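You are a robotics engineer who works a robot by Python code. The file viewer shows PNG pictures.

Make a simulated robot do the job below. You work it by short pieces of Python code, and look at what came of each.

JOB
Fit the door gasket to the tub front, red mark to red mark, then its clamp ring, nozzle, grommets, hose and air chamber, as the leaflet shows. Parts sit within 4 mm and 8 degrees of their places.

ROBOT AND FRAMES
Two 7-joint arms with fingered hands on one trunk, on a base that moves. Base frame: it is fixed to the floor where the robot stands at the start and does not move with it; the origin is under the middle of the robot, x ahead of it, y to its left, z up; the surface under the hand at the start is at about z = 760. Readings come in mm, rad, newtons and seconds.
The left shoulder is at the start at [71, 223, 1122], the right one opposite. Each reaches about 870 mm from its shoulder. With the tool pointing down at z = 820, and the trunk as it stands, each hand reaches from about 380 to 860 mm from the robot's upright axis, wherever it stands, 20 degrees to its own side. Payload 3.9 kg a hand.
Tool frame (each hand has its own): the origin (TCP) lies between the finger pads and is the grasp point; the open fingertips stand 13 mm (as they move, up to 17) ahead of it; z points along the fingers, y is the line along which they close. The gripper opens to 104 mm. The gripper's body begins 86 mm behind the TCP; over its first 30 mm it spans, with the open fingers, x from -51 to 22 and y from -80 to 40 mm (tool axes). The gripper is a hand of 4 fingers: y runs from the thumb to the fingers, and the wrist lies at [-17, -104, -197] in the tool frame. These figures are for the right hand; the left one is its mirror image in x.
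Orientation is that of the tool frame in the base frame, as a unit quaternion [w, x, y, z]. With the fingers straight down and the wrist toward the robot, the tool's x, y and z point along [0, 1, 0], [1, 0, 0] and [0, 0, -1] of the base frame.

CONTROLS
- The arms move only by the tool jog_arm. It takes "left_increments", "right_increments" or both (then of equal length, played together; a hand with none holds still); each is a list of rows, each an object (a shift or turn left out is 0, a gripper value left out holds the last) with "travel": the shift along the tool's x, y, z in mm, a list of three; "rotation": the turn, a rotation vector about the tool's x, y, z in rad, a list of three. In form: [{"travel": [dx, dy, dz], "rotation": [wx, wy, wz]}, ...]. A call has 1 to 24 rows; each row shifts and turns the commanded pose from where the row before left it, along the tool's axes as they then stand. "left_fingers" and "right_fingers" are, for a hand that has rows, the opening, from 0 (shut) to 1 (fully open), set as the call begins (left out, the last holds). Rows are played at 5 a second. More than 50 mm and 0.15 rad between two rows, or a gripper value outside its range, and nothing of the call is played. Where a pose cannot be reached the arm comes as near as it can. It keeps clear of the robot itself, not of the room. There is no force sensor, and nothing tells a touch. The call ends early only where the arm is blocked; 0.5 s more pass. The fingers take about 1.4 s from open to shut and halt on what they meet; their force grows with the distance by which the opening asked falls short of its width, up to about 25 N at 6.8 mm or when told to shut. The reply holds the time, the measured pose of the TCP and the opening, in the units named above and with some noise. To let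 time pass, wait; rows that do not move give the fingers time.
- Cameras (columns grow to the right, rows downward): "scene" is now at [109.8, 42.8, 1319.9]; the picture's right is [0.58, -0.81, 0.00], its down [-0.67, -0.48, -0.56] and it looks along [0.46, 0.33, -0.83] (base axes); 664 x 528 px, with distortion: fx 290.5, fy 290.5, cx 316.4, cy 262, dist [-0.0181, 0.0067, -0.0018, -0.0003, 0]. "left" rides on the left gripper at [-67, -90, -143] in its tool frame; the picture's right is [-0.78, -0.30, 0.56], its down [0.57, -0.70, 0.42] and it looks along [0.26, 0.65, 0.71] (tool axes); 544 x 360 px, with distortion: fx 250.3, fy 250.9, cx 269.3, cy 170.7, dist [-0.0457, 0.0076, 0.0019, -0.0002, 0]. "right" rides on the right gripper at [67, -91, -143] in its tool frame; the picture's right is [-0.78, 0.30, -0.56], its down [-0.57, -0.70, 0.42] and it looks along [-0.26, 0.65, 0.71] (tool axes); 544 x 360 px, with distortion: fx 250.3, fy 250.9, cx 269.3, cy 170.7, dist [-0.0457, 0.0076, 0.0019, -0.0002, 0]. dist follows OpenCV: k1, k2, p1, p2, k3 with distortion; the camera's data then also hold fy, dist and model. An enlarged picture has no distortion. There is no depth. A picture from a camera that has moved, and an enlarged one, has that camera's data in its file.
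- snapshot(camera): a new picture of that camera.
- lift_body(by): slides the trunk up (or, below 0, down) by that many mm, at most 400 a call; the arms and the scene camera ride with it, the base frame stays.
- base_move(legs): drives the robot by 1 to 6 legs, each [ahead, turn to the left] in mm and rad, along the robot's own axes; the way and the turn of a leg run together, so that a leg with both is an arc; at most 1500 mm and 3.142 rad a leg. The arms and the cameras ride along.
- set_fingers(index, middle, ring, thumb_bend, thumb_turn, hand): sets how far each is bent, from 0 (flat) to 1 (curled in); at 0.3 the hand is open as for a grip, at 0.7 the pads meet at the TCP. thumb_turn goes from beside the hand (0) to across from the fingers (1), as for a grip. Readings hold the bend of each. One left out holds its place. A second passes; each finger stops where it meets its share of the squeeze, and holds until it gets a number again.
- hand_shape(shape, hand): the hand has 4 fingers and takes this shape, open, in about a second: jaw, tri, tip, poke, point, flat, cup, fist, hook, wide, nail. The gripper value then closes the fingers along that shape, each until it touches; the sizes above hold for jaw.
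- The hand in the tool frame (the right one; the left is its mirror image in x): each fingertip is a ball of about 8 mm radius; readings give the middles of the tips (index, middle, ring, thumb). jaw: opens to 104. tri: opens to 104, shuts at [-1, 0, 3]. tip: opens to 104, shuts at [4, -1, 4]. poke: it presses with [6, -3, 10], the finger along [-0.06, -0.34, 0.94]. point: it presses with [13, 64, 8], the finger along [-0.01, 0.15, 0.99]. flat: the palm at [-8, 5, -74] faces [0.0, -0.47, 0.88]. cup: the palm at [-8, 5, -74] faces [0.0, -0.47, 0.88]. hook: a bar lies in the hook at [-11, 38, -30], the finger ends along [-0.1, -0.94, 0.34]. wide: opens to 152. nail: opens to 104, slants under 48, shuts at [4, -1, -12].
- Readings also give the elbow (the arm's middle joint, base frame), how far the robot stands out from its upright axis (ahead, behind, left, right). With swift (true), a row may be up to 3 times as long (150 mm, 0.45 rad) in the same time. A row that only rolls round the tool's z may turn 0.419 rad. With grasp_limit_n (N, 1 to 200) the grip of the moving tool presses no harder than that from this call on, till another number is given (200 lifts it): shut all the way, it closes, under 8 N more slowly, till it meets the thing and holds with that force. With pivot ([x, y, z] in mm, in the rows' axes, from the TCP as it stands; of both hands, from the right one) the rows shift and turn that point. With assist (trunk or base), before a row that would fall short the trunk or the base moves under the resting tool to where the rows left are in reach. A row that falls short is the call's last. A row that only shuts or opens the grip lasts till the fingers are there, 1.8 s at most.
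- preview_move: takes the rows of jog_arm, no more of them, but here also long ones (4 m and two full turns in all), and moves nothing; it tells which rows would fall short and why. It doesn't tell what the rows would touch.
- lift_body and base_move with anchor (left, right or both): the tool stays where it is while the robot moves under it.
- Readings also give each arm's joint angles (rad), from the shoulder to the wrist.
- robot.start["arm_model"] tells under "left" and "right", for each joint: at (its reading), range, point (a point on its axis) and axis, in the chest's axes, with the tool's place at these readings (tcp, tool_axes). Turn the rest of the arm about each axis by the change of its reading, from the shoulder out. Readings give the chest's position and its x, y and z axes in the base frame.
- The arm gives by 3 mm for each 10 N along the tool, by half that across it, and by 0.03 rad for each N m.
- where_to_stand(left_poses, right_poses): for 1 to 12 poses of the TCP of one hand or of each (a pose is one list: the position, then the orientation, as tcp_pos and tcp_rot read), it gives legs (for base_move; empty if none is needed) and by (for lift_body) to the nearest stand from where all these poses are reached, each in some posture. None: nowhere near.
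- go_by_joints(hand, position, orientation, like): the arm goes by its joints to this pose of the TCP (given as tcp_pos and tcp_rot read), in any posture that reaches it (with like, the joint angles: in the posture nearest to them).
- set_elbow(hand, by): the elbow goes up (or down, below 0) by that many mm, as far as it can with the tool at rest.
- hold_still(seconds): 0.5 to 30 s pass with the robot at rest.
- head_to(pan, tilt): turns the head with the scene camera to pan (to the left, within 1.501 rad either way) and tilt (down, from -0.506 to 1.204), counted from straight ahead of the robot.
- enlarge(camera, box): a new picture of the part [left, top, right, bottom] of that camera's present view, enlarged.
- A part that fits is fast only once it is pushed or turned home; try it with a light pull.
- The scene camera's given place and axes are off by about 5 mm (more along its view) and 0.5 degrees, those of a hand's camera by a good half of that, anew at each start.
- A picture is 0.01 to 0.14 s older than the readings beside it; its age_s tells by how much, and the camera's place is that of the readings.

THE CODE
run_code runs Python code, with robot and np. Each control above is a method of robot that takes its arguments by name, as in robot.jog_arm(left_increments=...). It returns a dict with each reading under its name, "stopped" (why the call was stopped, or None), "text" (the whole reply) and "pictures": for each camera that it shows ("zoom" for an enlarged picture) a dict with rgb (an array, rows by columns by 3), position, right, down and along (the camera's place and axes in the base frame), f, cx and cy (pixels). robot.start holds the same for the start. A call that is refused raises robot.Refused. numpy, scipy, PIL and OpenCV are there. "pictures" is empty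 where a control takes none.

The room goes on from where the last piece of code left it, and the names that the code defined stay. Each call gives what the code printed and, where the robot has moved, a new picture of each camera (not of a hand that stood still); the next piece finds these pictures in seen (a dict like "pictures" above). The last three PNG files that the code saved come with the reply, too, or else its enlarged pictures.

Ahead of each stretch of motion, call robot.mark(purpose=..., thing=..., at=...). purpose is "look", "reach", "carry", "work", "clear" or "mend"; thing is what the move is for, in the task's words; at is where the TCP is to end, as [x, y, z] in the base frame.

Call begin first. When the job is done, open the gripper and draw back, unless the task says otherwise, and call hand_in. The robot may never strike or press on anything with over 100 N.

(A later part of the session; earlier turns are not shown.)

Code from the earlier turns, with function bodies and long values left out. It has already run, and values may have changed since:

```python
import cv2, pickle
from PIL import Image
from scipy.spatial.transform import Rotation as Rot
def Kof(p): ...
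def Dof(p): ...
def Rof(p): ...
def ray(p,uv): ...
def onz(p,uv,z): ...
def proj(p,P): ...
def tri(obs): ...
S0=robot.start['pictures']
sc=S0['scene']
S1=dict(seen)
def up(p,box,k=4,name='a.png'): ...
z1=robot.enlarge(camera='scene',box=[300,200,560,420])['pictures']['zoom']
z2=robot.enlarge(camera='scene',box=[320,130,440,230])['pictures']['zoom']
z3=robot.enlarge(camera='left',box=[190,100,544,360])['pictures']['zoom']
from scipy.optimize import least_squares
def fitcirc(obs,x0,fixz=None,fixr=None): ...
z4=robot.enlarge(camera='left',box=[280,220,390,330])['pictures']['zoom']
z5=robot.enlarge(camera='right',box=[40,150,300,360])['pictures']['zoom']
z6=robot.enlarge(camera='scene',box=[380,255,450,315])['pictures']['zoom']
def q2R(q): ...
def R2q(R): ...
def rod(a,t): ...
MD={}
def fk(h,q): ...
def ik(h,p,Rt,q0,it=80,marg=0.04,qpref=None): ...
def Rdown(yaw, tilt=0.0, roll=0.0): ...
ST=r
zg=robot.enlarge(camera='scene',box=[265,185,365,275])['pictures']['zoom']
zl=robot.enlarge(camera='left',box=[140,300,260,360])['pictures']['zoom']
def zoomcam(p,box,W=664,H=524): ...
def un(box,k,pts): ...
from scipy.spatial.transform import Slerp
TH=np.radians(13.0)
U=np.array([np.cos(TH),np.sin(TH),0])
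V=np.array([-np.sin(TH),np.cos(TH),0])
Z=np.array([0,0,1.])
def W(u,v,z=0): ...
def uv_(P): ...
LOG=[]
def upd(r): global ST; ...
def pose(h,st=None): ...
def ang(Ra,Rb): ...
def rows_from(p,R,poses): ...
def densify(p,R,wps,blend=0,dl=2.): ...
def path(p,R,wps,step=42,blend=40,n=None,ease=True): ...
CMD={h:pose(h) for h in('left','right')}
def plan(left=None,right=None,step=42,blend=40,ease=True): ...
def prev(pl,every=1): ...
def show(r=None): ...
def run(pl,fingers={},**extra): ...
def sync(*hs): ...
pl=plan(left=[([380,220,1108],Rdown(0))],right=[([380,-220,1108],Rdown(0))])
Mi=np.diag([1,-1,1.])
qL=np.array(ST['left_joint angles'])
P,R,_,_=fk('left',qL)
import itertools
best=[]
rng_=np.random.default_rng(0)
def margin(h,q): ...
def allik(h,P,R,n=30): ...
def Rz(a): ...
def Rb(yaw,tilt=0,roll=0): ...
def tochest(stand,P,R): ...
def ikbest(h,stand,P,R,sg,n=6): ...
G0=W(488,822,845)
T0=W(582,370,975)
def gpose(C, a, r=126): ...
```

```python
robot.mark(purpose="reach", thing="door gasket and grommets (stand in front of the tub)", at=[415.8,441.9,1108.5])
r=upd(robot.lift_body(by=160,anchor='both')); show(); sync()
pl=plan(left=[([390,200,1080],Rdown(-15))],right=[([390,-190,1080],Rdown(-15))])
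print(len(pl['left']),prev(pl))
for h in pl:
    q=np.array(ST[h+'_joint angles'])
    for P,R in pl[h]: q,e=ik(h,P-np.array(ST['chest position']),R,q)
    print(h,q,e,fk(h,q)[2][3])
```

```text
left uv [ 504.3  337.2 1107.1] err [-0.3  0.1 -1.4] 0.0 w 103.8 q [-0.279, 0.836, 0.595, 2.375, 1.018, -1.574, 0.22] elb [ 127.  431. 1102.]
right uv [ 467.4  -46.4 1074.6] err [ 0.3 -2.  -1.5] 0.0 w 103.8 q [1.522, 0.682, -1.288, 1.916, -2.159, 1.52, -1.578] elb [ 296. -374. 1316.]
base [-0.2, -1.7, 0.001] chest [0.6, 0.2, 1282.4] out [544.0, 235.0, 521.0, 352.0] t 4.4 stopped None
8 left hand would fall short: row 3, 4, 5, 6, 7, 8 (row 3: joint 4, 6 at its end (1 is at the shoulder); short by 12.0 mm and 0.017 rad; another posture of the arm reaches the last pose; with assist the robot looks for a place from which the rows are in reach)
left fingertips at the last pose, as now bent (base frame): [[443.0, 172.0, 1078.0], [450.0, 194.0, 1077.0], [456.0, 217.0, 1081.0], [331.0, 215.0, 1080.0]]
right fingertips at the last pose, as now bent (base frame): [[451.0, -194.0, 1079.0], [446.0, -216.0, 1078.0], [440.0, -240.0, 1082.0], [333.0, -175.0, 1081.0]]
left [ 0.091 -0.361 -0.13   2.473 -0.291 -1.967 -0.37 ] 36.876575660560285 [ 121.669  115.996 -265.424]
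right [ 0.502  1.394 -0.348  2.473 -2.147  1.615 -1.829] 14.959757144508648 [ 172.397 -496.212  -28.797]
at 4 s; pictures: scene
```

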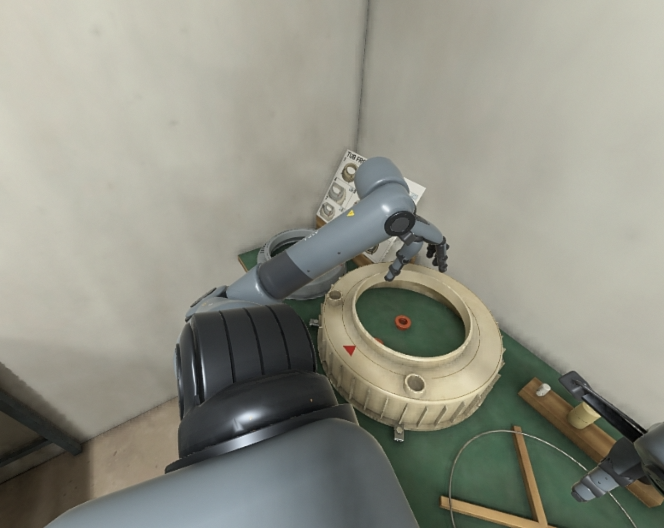

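```python
S2=dict(seen)
for L,Rr in ((([440,160,1030],Rdown(-30)),([440,-150,1030],Rdown(-10))),(([430,130,1030],Rdown(-40)),([440,-170,1030],Rdown(0)))):
    pl=plan(left=[([465,300,1065],Rdown(-15)),L],right=[Rr],blend=100)
    print(len(pl['left']),prev(pl))
    for h in pl:
        q=np.array(ST[h+'_joint angles'])
        for P,R in pl[h]: q,e=ik(h,P-np.array(ST['chest position']),R,q)
        print(h,q,e,fk(h,q)[2][3])
s2=S2['scene']
for n,uv,z in [('wall',(84,440),0),('wall',(178,400),0),('corner',(238,254),760)]:
    print(n,uv_(onz(s2,uv,z)))
zz=robot.enlarge(camera='scene',box=[305,140,395,230])
```

```text
9 every row is in reach
left fingertips at the last pose, as now bent (base frame): [[484.0, 119.0, 1028.0], [497.0, 139.0, 1027.0], [509.0, 159.0, 1031.0], [388.0, 189.0, 1030.0]]
right fingertips at the last pose, as now bent (base frame): [[501.0, -149.0, 1028.0], [498.0, -171.0, 1027.0], [494.0, -195.0, 1031.0], [382.0, -140.0, 1030.0]]
left [-0.003  0.26  -0.238  2.472  0.371 -1.727 -0.006] 0.003878463553671506 [  97.854  290.361 -281.2  ]
right [ 1.31   1.395 -1.357  2.353 -2.234  1.304 -1.568] 0.0060881637652732135 [ 244.332 -461.785   53.444]
9 every row is in reach
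left fingertips at the last pose, as now bent (base frame): [[467.0, 82.0, 1028.0], [482.0, 99.0, 1027.0], [498.0, 117.0, 1031.0], [383.0, 168.0, 1030.0]]
right fingertips at the last pose, as now bent (base frame): [[500.0, -158.0, 1028.0], [501.0, -181.0, 1027.0], [501.0, -205.0, 1031.0], [381.0, -170.0, 1030.0]]
left [ 0.012  0.17  -0.273  2.466  0.393 -1.78  -0.154] 0.003726686976375759 [ 102.374  263.863 -285.816]
right [ 1.276  1.551 -1.364  2.371 -2.201  1.084 -1.804] 0.011064540353011009 [ 204.755 -480.855   65.071]
wall [-579.44  1045.896    0.   ]
wall [-162.377 1014.046    0.   ]
corner [ 304.472 1027.709  760.   ]
at 4 s; pictures: scene, 027_zoom.png
```

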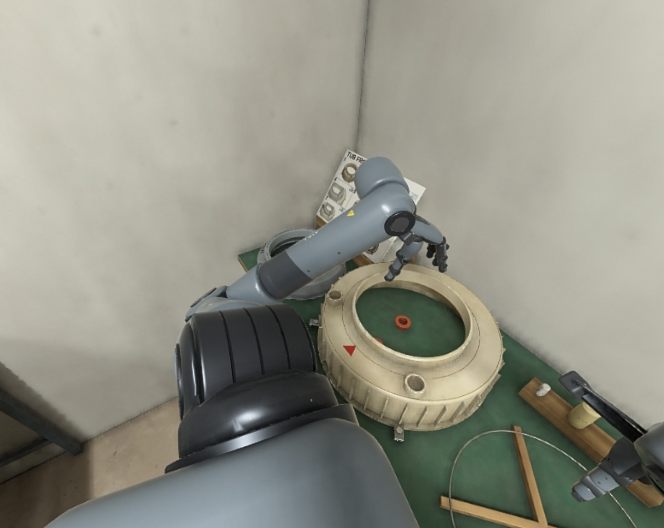

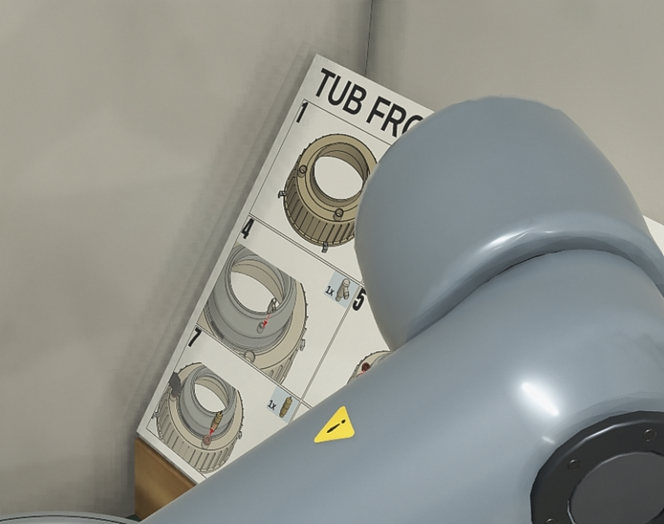

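```python
pl=plan(left=[([465,300,1065],Rdown(-15)),([436,140,1030],Rdown(-35))],right=[([430,-150,1030],Rdown(-5))],blend=100)
t=prev(pl); print(t)
if t.startswith('every'):
    robot.mark(purpose="reach", thing="door gasket and grommets (arms in for the drive)", at=[436,140,1030])
    r=run(pl); show()
    S3=r['pictures']
    zA=robot.enlarge(camera='scene',box=[305,140,435,270])['pictures']['zoom']
    zB=robot.enlarge(camera='scene',box=[245,215,365,310])['pictures']['zoom']
```

```text
every row is in reach
left fingertips at the last pose, as now bent (base frame): [[476.0, 95.0, 1028.0], [491.0, 114.0, 1027.0], [504.0, 133.0, 1031.0], [386.0, 174.0, 1030.0]]
right fingertips at the last pose, as now bent (base frame): [[491.0, -143.0, 1028.0], [490.0, -166.0, 1027.0], [488.0, -190.0, 1031.0], [371.0, -145.0, 1030.0]]
left uv [ 454.2   36.3 1028.9] err [-1.6 -2.5 -1.1] 0.002 w 103.8 q [0.054, 0.618, -0.342, 2.505, 0.59, -1.55, 0.227] elb [ 199.  349. 1046.]
right uv [ 387.4 -243.1 1029.8] err [ 2.2  0.3 -0.2] 0.002 w 103.8 q [1.306, 1.447, -1.363, 2.389, -2.234, 1.232, -1.644] elb [ 120. -510. 1339.]
base [-0.2, -1.7, 0.001] chest [0.2, 2.4, 1282.5] out [518.0, 235.0, 457.0, 537.0] t 6.6 stopped None
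at 7 s; pictures: scene, right, left, 031_zoom.png, 032_zoom.png
```

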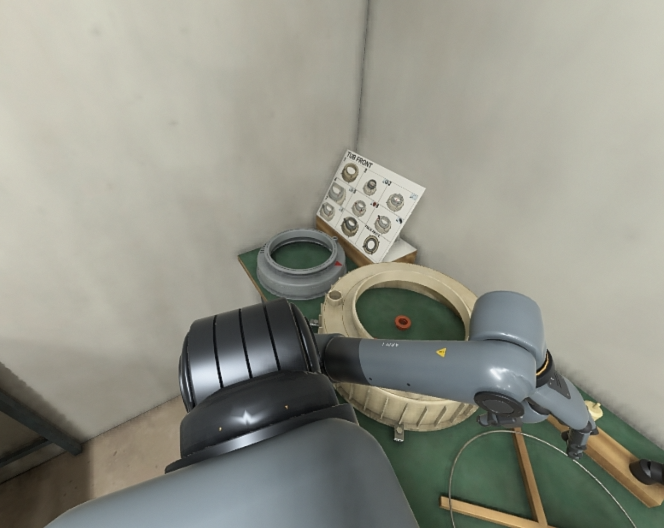

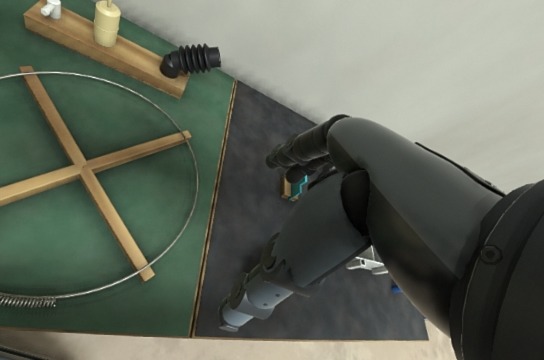

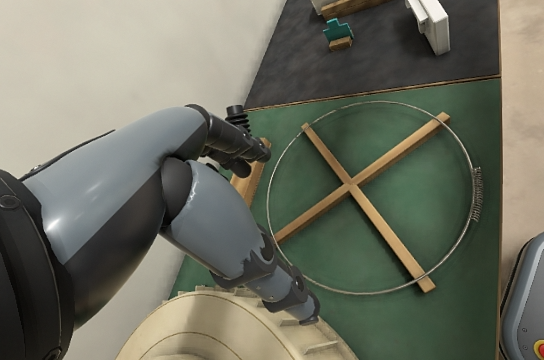

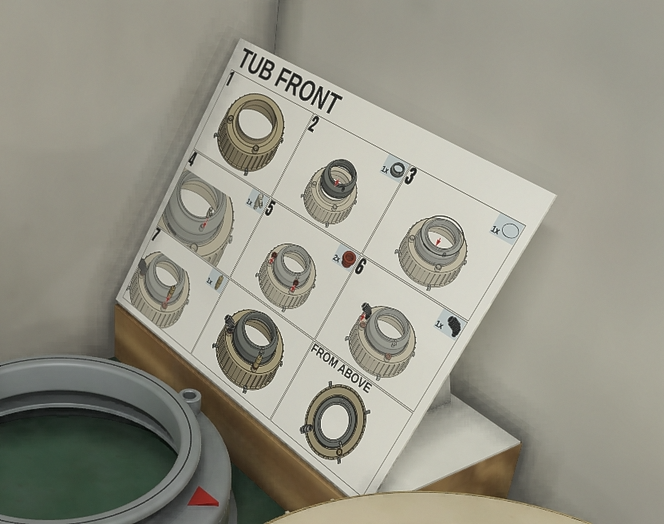

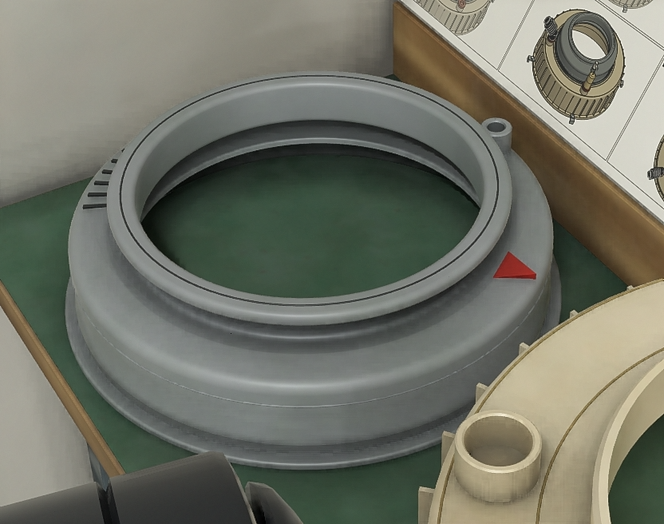

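```python
ST3=ST
def zoom(cam,box):
    z=robot.enlarge(camera=cam,box=[int(b) for b in box])['pictures']['zoom']; z['cam']=cam; z['st']={k:v for k,v in ST.items() if k not in('pictures','text')}; return z
zC=zoom('left',[255,90,495,305]); zD=zoom('right',[0,0,240,140]); zE=zoom('right',[0,120,260,330])
for z in (150,250,350): print(onz(S3['left'],[(500,335),(505,290),(525,238)],z))
```

```text
Traceback (most recent call last):
  File "code16", line 5, in <module>
    for z in (150,250,350): print(onz(S3['left'],[(500,335),(505,290),(525,238)],z))
                                      ~~^^^^^^^^
KeyError: 'left'
at 7 s; pictures: 034_zoom.png, 035_zoom.png, 036_zoom.png
```

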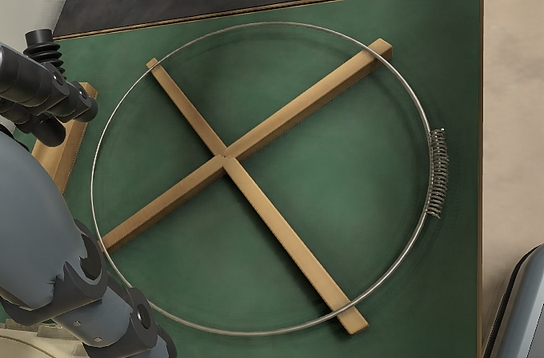

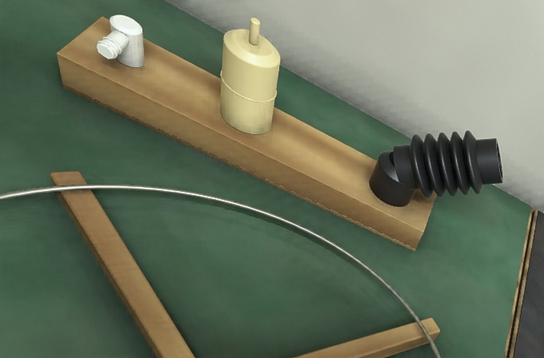

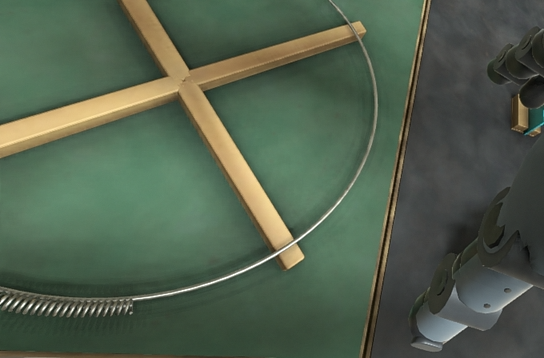

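```python
S3=dict(seen); print(S3.keys())
def snap(c):
    p=robot.snapshot(camera=c)['pictures'][c]; p['cam']=c; p['st']={k:v for k,v in ST.items() if k not in('pictures','text')}; return p
S3={c:snap(c) for c in('scene','left','right')}
for z in (150,250,350): print(onz(S3['left'],[(500,335),(505,290),(525,238)],z).round())
print('cross',tri([(zC,(225,156)),(zE,(183,80))]))
ringC=[(430,150),(415,95),(375,50),(300,25),(230,26),(170,48),(120,96),(93,170),(103,240),(150,303),(250,333),(340,310),(400,258)]
ringE=[(140,298),(210,283),(290,245),(345,192),(375,130),(370,65),(345,15)]
print(fitcirc([(zC,ringC),(zE,ringE)],[500,30,780,175]))
gb=[(66,300),(85,370),(130,420),(210,458),(300,469),(380,462),(440,445),(560,300)]
print(fitcirc([(zB,gb)],[290,910,760,173],fixz=760))
gl=[(121,200),(135,155),(190,107),(260,82),(340,76),(420,95),(480,137),(497,185),(480,230),(420,280),(310,305),(220,293),(150,255)]
for z in(845,850,855): print(fitcirc([(zB,gl)],[290,910,850,128],fixz=z))
zF=zoom('scene',[370,205,405,240]); zG=zoom('scene',[318,178,353,213]); zH=zoom('scene',[355,228,390,260])
```

```text
dict_keys(['scene', 'right', 'left'])
[[ 221.  129.  150.]
 [ 241.    9.  150.]
 [ 236. -158.  150.]]
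[[ 231.  130.  250.]
 [ 249.   21.  250.]
 [ 244. -130.  250.]]
[[ 241.  130.  350.]
 [ 258.   33.  350.]
 [ 253. -101.  350.]]
cross (array([506.403,  26.469, 788.081]), [3.0, 3.0])
(array([505.321,  27.094, 800.083, 163.06 ]), array([-3.5, -2.1, -1.2, -5. , -0.5,  6.5,  5.2, -0.4, -2. ,  1. ,  0.4, -0.1, -1.3,  3.7,  3.9,  3.4,  1.2,  0.5, -4.3, -5.3]))
(array([291.731, 908.697, 760.   , 172.916]), array([ 1.1, -1.3, -0.1,  0.6, -0.7, -0.1,  1.1, -0.5]))
(array([295.056, 921.216, 845.   , 126.503]), array([ 0.8, -0.8, -1.4, -0.4,  1.4,  0.4,  0.7, -0.2, -1.7,  0.1,  0.5,  0.2,  0.4]))
(array([293.404, 914.844, 850.   , 125.541]), array([ 0.8, -0.8, -1.4, -0.4,  1.4,  0.4,  0.7, -0.2, -1.7,  0.1,  0.5,  0.2,  0.4]))
(array([291.753, 908.473, 855.   , 124.578]), array([ 0.8, -0.8, -1.4, -0.4,  1.4,  0.4,  0.7, -0.2, -1.7,  0.1,  0.5,  0.2,  0.4]))
at 7 s; pictures: 040_zoom.png, 041_zoom.png, 042_zoom.png
```

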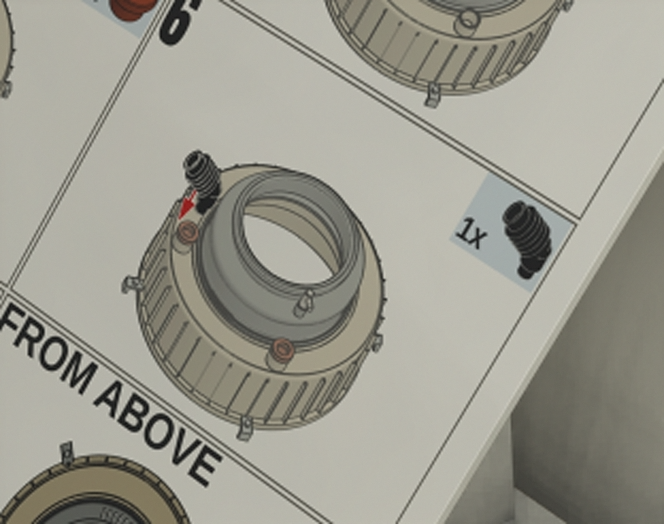

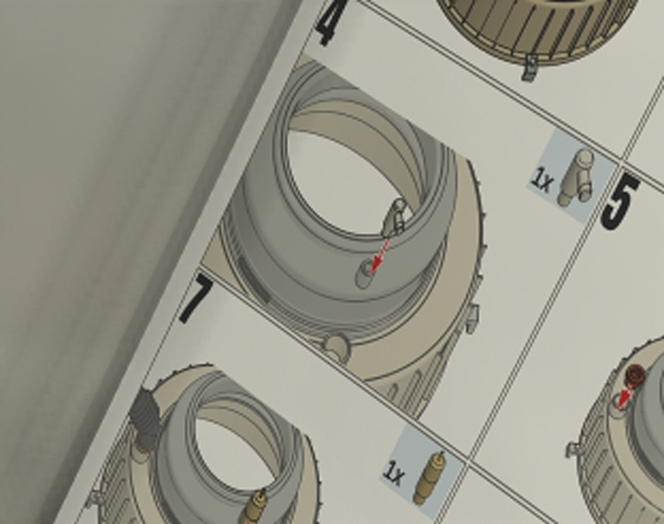

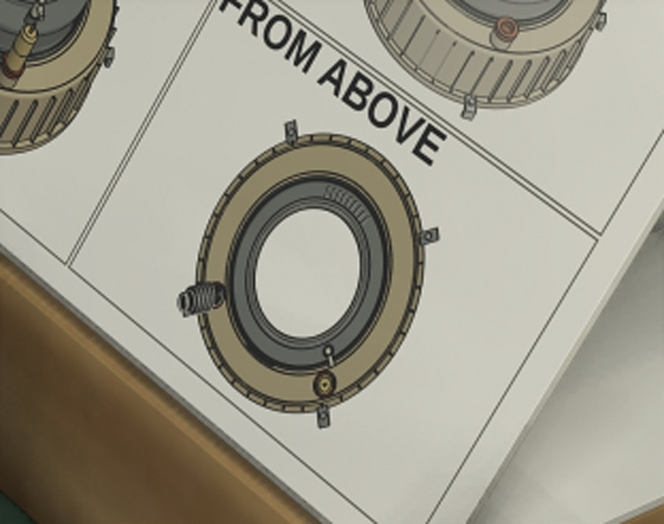

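```python
def wrap(a): return (a+np.pi)%(2*np.pi)-np.pi
def basepose():
    b=ST['robot x, y, heading']; return uv_(b[:2]),np.degrees(b[2])-13.0
tgt=W(20,420)[:2]; b=ST['robot x, y, heading']; d=tgt-np.array(b[:2]); a=np.arctan2(d[1],d[0])
legs=[[0,float(wrap(a-b[2]))],[float(np.linalg.norm(d)),0],[0,float(wrap(TH-a))]]
print(legs)
end=W(20,420)+Rz(13)@np.array([436,140,1030.])
robot.mark(purpose="reach", thing="tub front, grommets and door gasket (drive to the stand)", at=[float(x) for x in end])
r=upd(robot.base_move(legs=legs)); sync(); show(); print(basepose())
r=upd(robot.head_to(pan=0.15,tilt=0.85))
```

```text
[[0, 1.7479215357922762], [422.11329084452814, 0], [0, -1.5220287330330131]]
left uv [ 422.9  561.8 1028.3] err [0. 0. 0.] 0.0 w 103.8 q [0.051, 0.621, -0.337, 2.505, 0.595, -1.543, 0.22] elb [  88.  790. 1044.]
right uv [ 432.7  273.2 1030.2] err [0. 0. 0.] 0.0 w 103.8 q [1.304, 1.443, -1.36, 2.389, -2.232, 1.236, -1.644] elb [ 252.  -54. 1341.]
base [-94.8, 389.2, 0.278] chest [-95.2, 390.1, 1281.6] out [518.0, 237.0, 457.0, 537.0] t 17.3 stopped None
(array([ -4.819, 400.55 ]), np.float64(2.928226704636888))
at 19 s; pictures: scene, right, left
```

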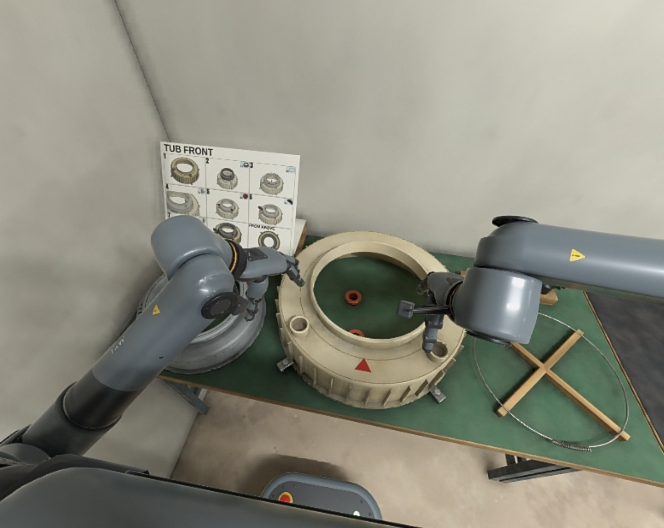

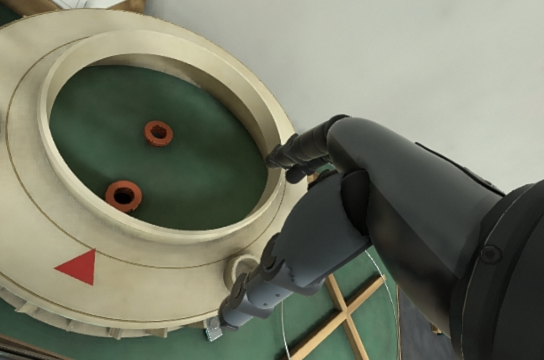

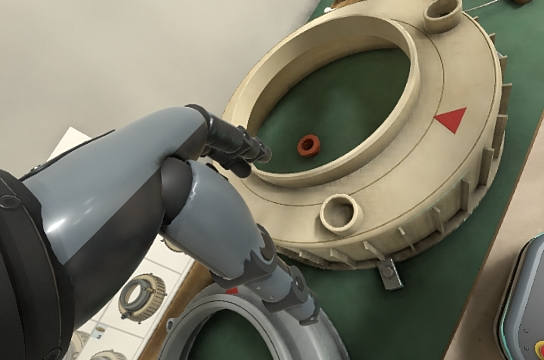

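```python
S4={c:snap(c) for c in('scene','left','right')}
a1=zoom('scene',[270,225,470,415]); a2=zoom('right',[0,20,300,345]); a3=zoom('left',[240,0,520,300])
def save(p,name,k=1,pts=None,box=None):
    im=p['rgb'].copy(); o=np.zeros(2)
    if box is not None: im=im[box[1]:box[3],box[0]:box[2]]; o=np.array(box[:2])
    if k!=1: im=cv2.resize(im,None,fx=k,fy=k,interpolation=cv2.INTER_CUBIC)
    im=np.ascontiguousarray(im)
    if pts is not None:
        for q in np.array(pts).reshape(-1,2):
            if np.isfinite(q).all() and np.abs(q).max()<5000:
                c=((q-o+0.5)*k-0.5); cv2.circle(im,(int(round(c[0]*16)),int(round(c[1]*16))),14,(0,255,255),-1,cv2.LINE_AA,4)
    Image.fromarray(im).save(name)
print([ (p['rgb'].shape,p['f']) for p in(a1,a2,a3)])
```

```text
[((524, 664, 3), 792.4), ((358, 544, 3), 261.1), ((358, 544, 3), 283.6)]
at 19 s; pictures: 049_zoom.png, 050_zoom.png, 051_zoom.png
```

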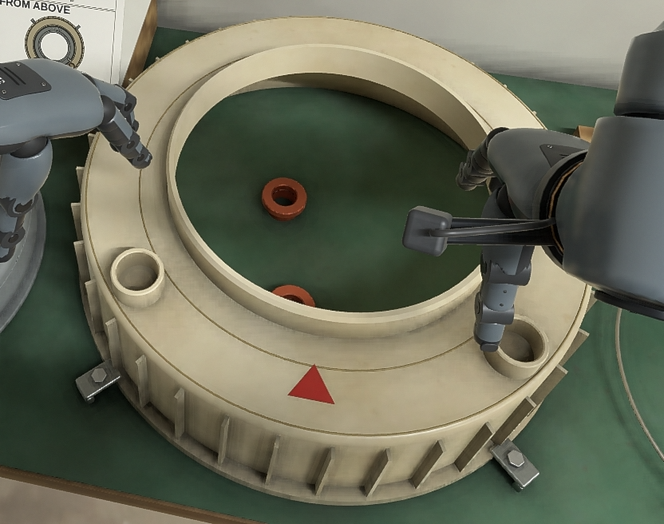

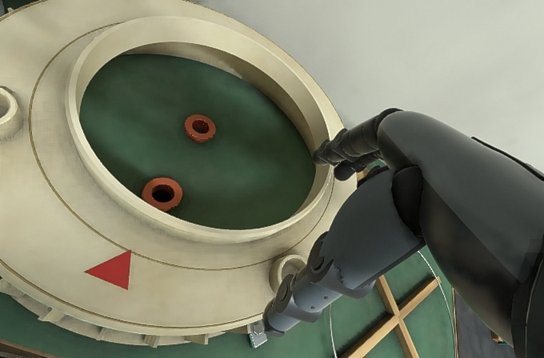

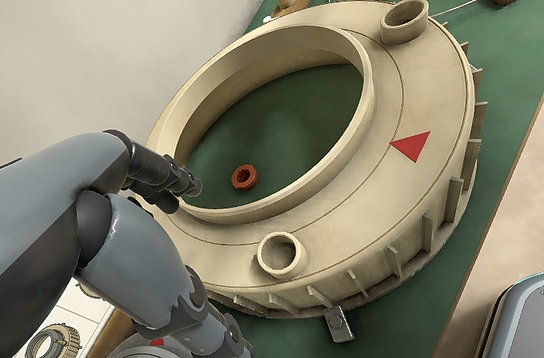

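```python
SZ={'scene':(664,528),'left':(544,360),'right':(544,360)}
CAL={c:np.zeros(6) for c in SZ}
def cor(p,cal=None):
    x=(cal or CAL)[p['cam']]; R=Rof(p); R2=Rot.from_rotvec(x[3:]).as_matrix()@R
    q=dict(p); q['position']=np.array(p['position'])+R.T@x[:3]; q['right'],q['down'],q['along']=R2; return q
for S in (S0,S1,S2):
    for c in S: S[c]['cam']=c
for z,c in((z1,'scene'),(z2,'scene'),(z3,'left'),(z4,'left'),(z5,'right'),(z6,'scene'),(zg,'scene'),(zl,'left'),(zA,'scene'),(zB,'scene')): z['cam']=c
def look(cam,P,w=110,base=None):
    p=base or snap(cam); c=proj(cor(p),P); Wd,H=SZ[cam]; h=w*H/Wd
    x0=np.clip(c[0]-w/2,0,Wd-w); y0=np.clip(c[1]-h/2,0,H-h)
    return zoom(cam,[x0,y0,x0+w,y0+h])
def tile(ps,name='a.png',cols=2,pts=None):
    ims=[]
    for i,p in enumerate(ps):
        im=np.ascontiguousarray(p['rgb'].copy())
        if pts is not None and pts[i] is not None:
            for q in np.array(pts[i]).reshape(-1,2):
                if np.isfinite(q).all() and np.abs(q).max()<5000: cv2.circle(im,(int(round(q[0]*16)),int(round(q[1]*16))),14,(0,255,255),-1,cv2.LINE_AA,4)
        ims.append(im)
    H=max(i.shape[0] for i in ims); Wd=max(i.shape[1] for i in ims); rows=-(-len(ims)//cols)
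    out=np.zeros((H*rows,Wd*cols,3),np.uint8)
    for k,im in enumerate(ims): out[(k//cols)*H:(k//cols)*H+im.shape[0],(k%cols)*Wd:(k%cols)*Wd+im.shape[1]]=im
    Image.fromarray(out).save(name)
def redtri(p,near,rad=80):
    im=p['rgb'].astype(float); m=((im[...,0]>1.9*im[...,1])&(im[...,0]>70)&(im[...,2]>0.7*im[...,1])).astype(np.uint8)
    cs,_=cv2.findContours(m,cv2.RETR_EXTERNAL,cv2.CHAIN_APPROX_NONE)
    cs=[c for c in cs if cv2.contourArea(c)>20]
    c=min(cs,key=lambda c:np.linalg.norm(c.reshape(-1,2).mean(0)-near))
    _,t=cv2.minEnclosingTriangle(c.astype(np.float32)); return t.reshape(3,2)
Pm,_=tri([(a1,(312,388)),(a2,(115,269)),(a3,(412,144))]); print(Pm,_)
Pg1,_=tri([(a1,(284,195)),(a2,(200,126)),(a3,(243,175))]); print(Pg1,_)
Ppl,_=tri([(a1,(136,271)),(a3,(279,252))]); print(Ppl,_)
Pg2=np.array([398,488,778.]); Ppr=np.array([381,306.5,901.])
m4={c:look(c,Pm,110,S4[c]) for c in S4}
g4={c:look(c,Pg1,110 if c=='scene' else 90,S4[c]) for c in S4}
g24=look('right',Pg2,90,S4['right']); pl4={c:look(c,Ppl,110 if c=='scene' else 90,S4[c]) for c in('scene','left')}; pr4=look('left',Ppr,90,S4['left'])
tile([g4['left'],g4['right'],g24,pr4,pl4['left'],m4['right']],'a.png'); tile([g4['scene'],pl4['scene']],'b.png')
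```

```text
[284.494 444.108 888.812] [4.1, 1.8, 2.8]
[503.537 536.683 799.578] [3.5, 4.0, 3.9]
[299.093 603.875 925.975] [2.3, 2.3]
at 19 s; pictures: a.png, b.png
```

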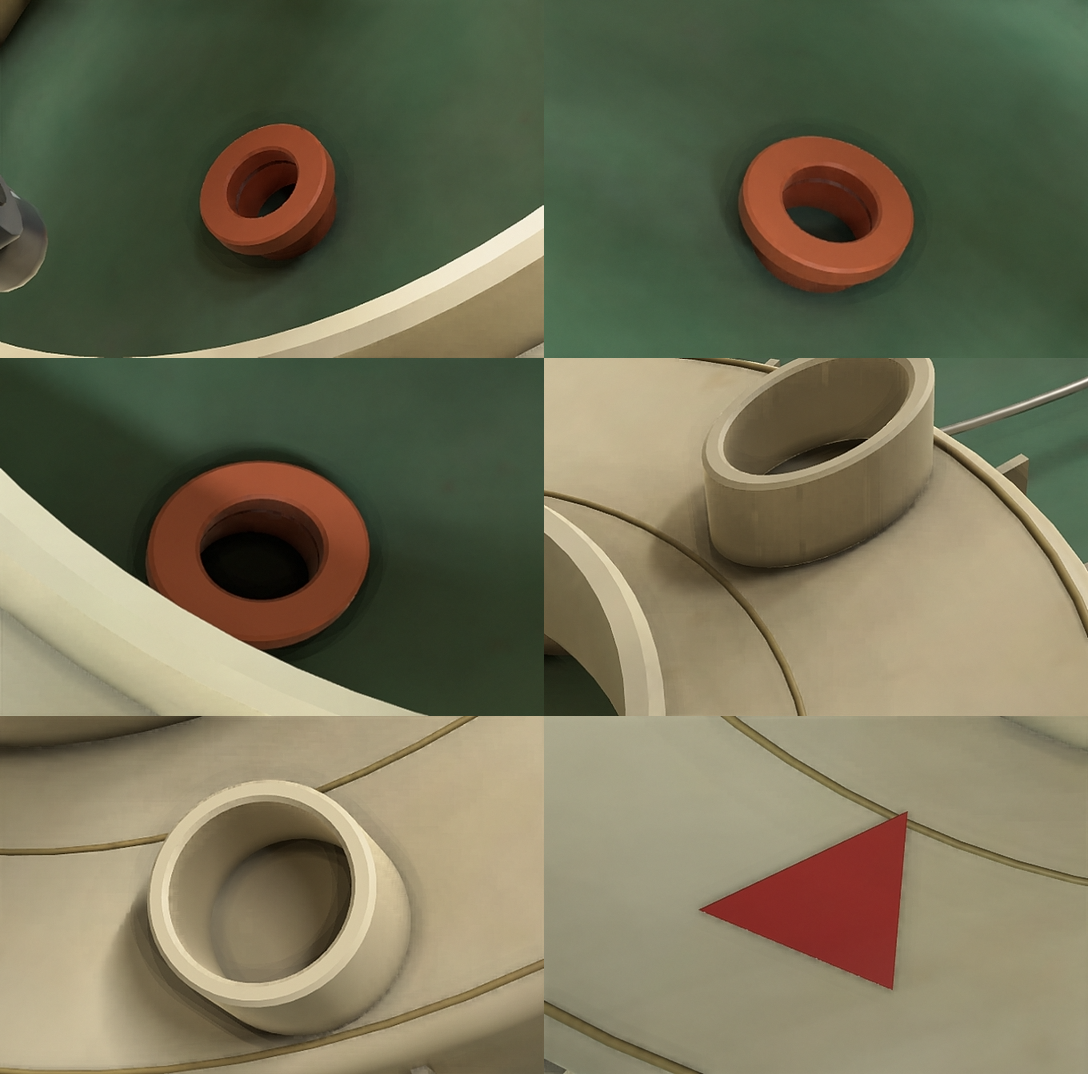

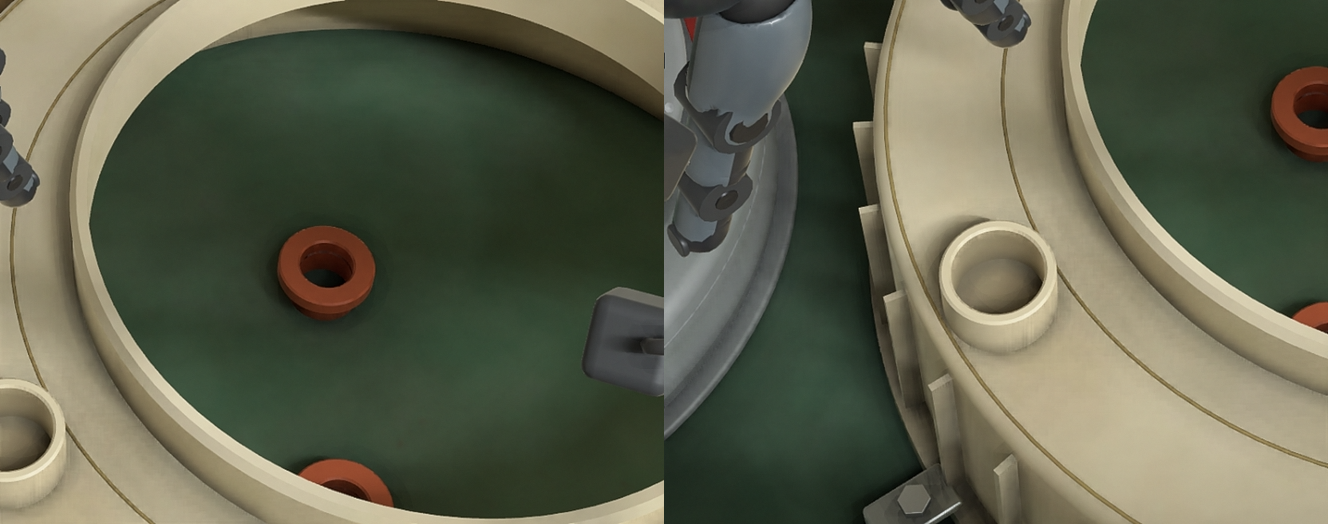

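```python
from scipy.ndimage import map_coordinates, gaussian_filter, gaussian_filter1d
def circ(c,n=120,a0=0,a1=360):
    t=np.radians(np.linspace(a0,a1,n,endpoint=(a1-a0<360))); return np.c_[c[0]+c[3]*np.cos(t),c[1]+c[3]*np.sin(t),np.full(n,c[2])]
def trace(p,c,kind,w=4,n=120,thr=6,sig=0.8,a0=0,a1=360,chan=None):
    pc=cor(p); P=circ(c,n,a0,a1); c2=np.array(c,float).copy(); uv=proj(pc,P)
    depth=(P-pc['position'])@pc['along']
    rad=(P-np.array([c[0],c[1],c[2]]))/c[3]; tan=np.cross(Z,rad)
    t=proj(pc,P+0.5*tan)-uv; t/=np.linalg.norm(t,axis=1,keepdims=True); nr=np.c_[-t[:,1],t[:,0]]
    o=proj(pc,P+0.5*rad)-uv; nr*=np.sign((nr*o).sum(1))[:,None]
    g=p['rgb'].astype(float); g=g.mean(2) if chan is None else g@np.array(chan,float)
    H,Wd=g.shape; s=np.arange(-w-4*sig,w+4*sig+.01,0.25); out=[]
    for k in range(n):
        if depth[k]<30 or not(w+4<uv[k,0]<Wd-w-4 and w+4<uv[k,1]<H-w-4): continue
        pr=np.mean([map_coordinates(g,[uv[k,1]+s*nr[k,1]+d*t[k,1],uv[k,0]+s*nr[k,0]+d*t[k,0]],order=1,mode='nearest') for d in(-1.5,0,1.5)],axis=0)
        if kind in('dark','bright'): f=gaussian_filter1d(pr,sig*4,order=2)*(sig*4)**2*(1 if kind=='dark' else -1)*2
        else: f=gaussian_filter1d(pr,sig*4,order=1)*(sig*4)*2.5*(1 if kind=='up' else -1)
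        ok=np.abs(s)<=w; j=np.argmax(np.where(ok,f,-1e9))
        if f[j]>thr and abs(s[j])<w-0.2: out.append(uv[k]+s[j]*nr[k])
    return np.array(out).reshape(-1,2)
PTS={}; CIR={}; POBS=[]; COBS=[]
def addp(name,p,uv,s=0.6): POBS.append((name,p,np.array(uv,float),s))
def addc(name,p,uv,s=0.6):
    if len(uv): COBS.append((name,p,np.array(uv,float).reshape(-1,2),s))
def cres(pc,uv,c):
    P=onz(pc,uv,c[2]); d=P[:,:2]-c[:2]; rr=np.linalg.norm(d,axis=1); rad=np.c_[d/rr[:,None],np.zeros(len(d))]
    Q=np.array([c[0],c[1],c[2]])+rad*c[3]; a=proj(pc,Q); t=proj(pc,Q+np.cross(Z,rad)*0.3)-a; t/=np.linalg.norm(t,axis=1,keepdims=True)
    e=uv-a; return e[:,0]*t[:,1]-e[:,1]*t[:,0]
TIES=[]  # (circleA,circleB,'xy'|'z'|'xyz')
def ba(verbose=True,fixcal=False,only=None):
    PO=[o for o in POBS if only is None or o[0] in only]; CO=[o for o in COBS if only is None or o[0] in only]
    pn=sorted({o[0] for o in PO}); cn=sorted({o[0] for o in CO}); cams=list(CAL)
    for n in pn:
        if n not in PTS: PTS[n]=tri([(cor(p),uv) for m,p,uv,s in PO if m==n])[0]
    x0=np.concatenate([CAL[c]*[1,1,1,500,500,500] for c in cams]+[PTS[n] for n in pn]+[CIR[n] for n in cn])
    def un_(x):
        cal={c:(CAL[c] if fixcal else x[6*i:6*i+6]/[1,1,1,500,500,500]) for i,c in enumerate(cams)}; k=18
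        pts={n:x[k+3*i:k+3*i+3] for i,n in enumerate(pn)}; k+=3*len(pn)
        return cal,pts,{n:x[k+4*i:k+4*i+4] for i,n in enumerate(cn)}
    def res(x,det=False):
        cal,pts,cs=un_(x); out=[]; D=[]; cache={}
        def cc(p):
            if id(p) not in cache: cache[id(p)]=cor(p,cal)
            return cache[id(p)]
        for n,p,uv,s in PO:
            e=proj(cc(p),pts[n])-uv; sg=np.hypot(s,p['f']*0.0012); out.append(e/sg); D.append((n,p['cam'],e*500/p['f']))
        for n,p,uv,s in CO:
            e=cres(cc(p),uv,cs[n]); sg=np.hypot(s,p['f']*0.0012)*max(1,np.sqrt(len(uv)/8)); out.append(np.sign(e)*np.sqrt(2*np.log1p((e/1.0)**2/2)*1.0)/sg if len(uv)>14 else e/sg); D.append((n,p['cam'],np.array([len(e),np.median(np.abs(e))*500/p['f']])))
        for a,b,k in TIES:
            A=cs.get(a,pts.get(a)); B=cs.get(b,pts.get(b))
            if A is None or B is None: continue
            if 'xy' in k: out.append((A[:2]-B[:2])/0.2)
            if 'z' in k: out.append((A[2:3]-B[2:3])/0.3)
        for i,c in enumerate(cams):
            sg=np.array([4,4,7,4,4,4.]) if c=='scene' else np.array([2.5,2.5,4,2.5,2.5,2.5]); out.append(x[6*i:6*i+6]/sg)
        return D if det else np.concatenate(out)
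    s=least_squares(res,x0,loss='soft_l1',f_scale=2.0,max_nfev=25)
    cal,pts,cs=un_(s.x); CAL.update(cal); PTS.update(pts); CIR.update(cs)
    if verbose:
        for d in res(s.x,True): print(d[0],d[1],d[2].round(2),end='; ')
        print()
    if not fixcal:
        for c in cams: print(c,CAL[c][:3],np.degrees(CAL[c][3:]))
    for n in pn: print(n,uv_(PTS[n]).round(1))
    for n in cn: print(n,uv_(CIR[n][:3]).round(1),CIR[n][3].round(1))
    return s
# red mark corners
for p in list(m4.values())+[z1,sc]:
    t=redtri(p,proj(p,Pm)); Pw=np.array([uv_(x) for x in onz(p,t,886)]); i=np.argmax(Pw[:,0]); rest=[j for j in range(3) if j!=i]; rest.sort(key=lambda j:Pw[j,1])
    for n,j in zip(('mtip','mR','mL'),[i]+rest): addp(n,p,t[j],1.0)
TIES+=[('mtip','mR','z'),('mtip','mL','z')]
addp('boltR',z1,(293,468)); addp('boltR',z3,(497,222)); addp('boltR',a1,(515,457))
addp('boltL',a1,(98,374)); addp('boltL',a3,(337,322)); addp('boltL',z1,(59,200),1); addp('boltL',pl4['scene'],(915-664,499))
addp('cross',zC,(225,156),1); addp('cross',zE,(183,80),1); addp('cross',z5,(318,180),1); addp('cross',S4['scene'],(545,366),1); addp('cross',sc,(428,283),1)
CIR['g1i']=np.array([510,538,790,10.]); CIR['pLi']=np.array([299,604,915,20.]); CIR['pRi']=np.array([381,306,910,20.])
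addc('g1i',g4['left'],[(227,195),(238,165),(272,147),(298,168),(285,200),(252,217)],1)
addc('g1i',g4['right'],np.array([(782,198),(795,173),(825,166),(865,181),(881,210),(868,235),(838,242),(800,229)])-[544,0],1)
addc('g1i',g4['scene'],[(299,265),(308,248),(326,242),(345,249),(353,265),(344,282),(326,288),(307,281)],1)
addc('g1i',z4,[(159,90),(166,73),(181,67),(194,74),(199,90),(192,106),(178,112),(165,105)],1)
addc('g1i',z6,[(277,251),(290,232),(320,226),(352,237),(366,263),(354,283),(325,289),(292,277)],1.5)
addc('pLi',pl4['left'],np.array([(170,895),(195,832),(268,801),(330,822),(353,880),(330,945),(256,983),(195,958)])-[0,716],1)
addc('pLi',pl4['scene'],np.array([(951,273),(966,243),(998,231),(1030,243),(1045,273),(1030,302),(998,313),(966,302)])-[664,0],1)
addc('pRi',pr4,np.array([(724,445),(745,408),(790,374),(840,359),(907,378),(890,413),(840,452),(765,475),(733,467)])-[544,358],1)
addc('pRi',z3,[(401,176),(410,163),(428,158),(448,166),(457,183),(450,197),(432,202),(410,193)],1)
addc('pRi',z1,[(315,328),(323,313),(340,308),(358,316),(365,332),(357,346),(340,350),(322,343)],1)
addp('dummy',a1,(284,195),3); addp('dummy',a2,(200,126),3); POBS[:]=[o for o in POBS if o[0]!='dummy']
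s=ba()
```

```text
mtip scene [-0.17  0.01]; mR scene [-0.26 -0.24]; mL scene [-0.17 -0.09]; mtip left [0.13 0.01]; mR left [-0.06 -0.01]; mL left [ 0.09 -0.05]; mtip right [-0.17  0.09]; mR right [-0.14  0.08]; mL right [0.26 0.  ]; mtip scene [ 0.77 -0.33]; mR scene [0.41 0.41]; mL scene [-0.85 -0.46]; mtip scene [ 3.21 -1.91]; mR scene [2.1  1.91]; mL scene [-2.1   0.03]; boltR scene [ 0.08 -0.03]; boltR left [-0.25  0.27]; boltR scene [0.28 0.13]; boltL scene [0.64 0.72]; boltL left [-0.96 -0.16]; boltL scene [-0.16 -0.61]; boltL scene [-0.27  0.17]; cross left [0.39 0.08]; cross right [ 0.34 -0.21]; cross right [ 0.23 -0.21]; cross scene [-0.05  4.1 ]; cross scene [-1.24 -2.67]; g1i left [6.   0.14]; g1i right [8.  0.3]; g1i scene [8.   0.26]; g1i left [8.   0.19]; g1i scene [8.   0.23]; pLi left [8.   0.22]; pLi scene [8.   0.11]; pRi left [9.   0.48]; pRi left [8.   0.65]; pRi scene [8.   1.43]; 
scene [ 3.614 -3.258 -3.9  ] [ 0.087 -0.028 -0.125]
left [0.588 3.272 2.249] [ 0.173 -0.144 -0.087]
right [ 0.982 -0.789 -0.192] [-0.308 -0.091 -0.056]
boltL [393.  551.8 781.9]
boltR [394.5 182.5 781.6]
cross [503.5 -87.  780.1]
mL [370.5 385.5 879.5]
mR [370.5 349.2 879.6]
mtip [399.5 367.4 879.6]
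g1i [623.3 408.3 783.8] 13.7
pLi [439.5 521.4 902.6] 17.9
pRi [440.8 213.9 902.1] 17.6
at 19 s; pictures: none, as the robot has not moved
```

```python
POBS[:]=[o for o in POBS if not(o[1] is sc and o[0][0]=='m') and not (o[0]=='cross' and o[1]['cam']=='scene')]
c0=fitcirc([(cor(a1),[(140,185),(146,240),(175,290),(240,348),(400,366),(440,352),(160,125),(185,88)])],[480,490,879,178],fixz=879)[0]; print(c0)
c1=fitcirc([(cor(a1),[(90,175),(88,220),(105,280),(160,357),(230,408),(300,430),(380,435),(450,420),(520,385)])],[480,490,879,226],fixz=879)[0]; print(c1)
CIR['ts1']=c0.copy(); CIR['ts2']=c1.copy(); TIES+=[('ts1','ts2','xyz')]
pics=[a1,a2,a3,z1,z3,m4['right'],m4['left'],m4['scene'],pl4['left'],pl4['scene'],pr4]
dots=[]
for p in pics:
    d=[]
    for n in('ts1','ts2'):
        big=p['f']>1100
        e=trace(p,CIR[n],'dark',w=9 if big else 4,n=240 if big else 90,thr=8,sig=2.0 if big else 0.8)
        if len(e): 
            rr=cres(cor(p),e,CIR[n]); addc(n,p,e); d+=list(e)
    dots.append(np.array(d))
tile(pics[:6],'a.png',2,dots[:6])
s=ba(verbose=False)
```

```text
[476.916 490.746 879.    179.352]
[473.406 489.25  879.    225.352]
scene [ 1.755 -2.157 -4.488] [ 0.069 -0.129  0.141]
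left [2.21  3.912 1.142] [0.063 0.081 0.003]
right [ 2.393 -0.345 -0.856] [-0.301 -0.001 -0.103]
boltL [392.6 551.3 780.6]
boltR [394.8 181.7 781.5]
cross [502.8 -87.1 781. ]
mL [370.  385.  879.3]
mR [370.1 348.6 879.3]
mtip [399.1 366.8 879.3]
g1i [623.1 407.9 784.4] 13.7
pLi [438.8 521.2 902.4] 17.9
pRi [440.5 213.5 902.6] 17.6
ts1 [577.2 368.6 879.4] 180.5
ts2 [577.  368.6 879. ] 230.0
at 19 s; pictures: a.png
```

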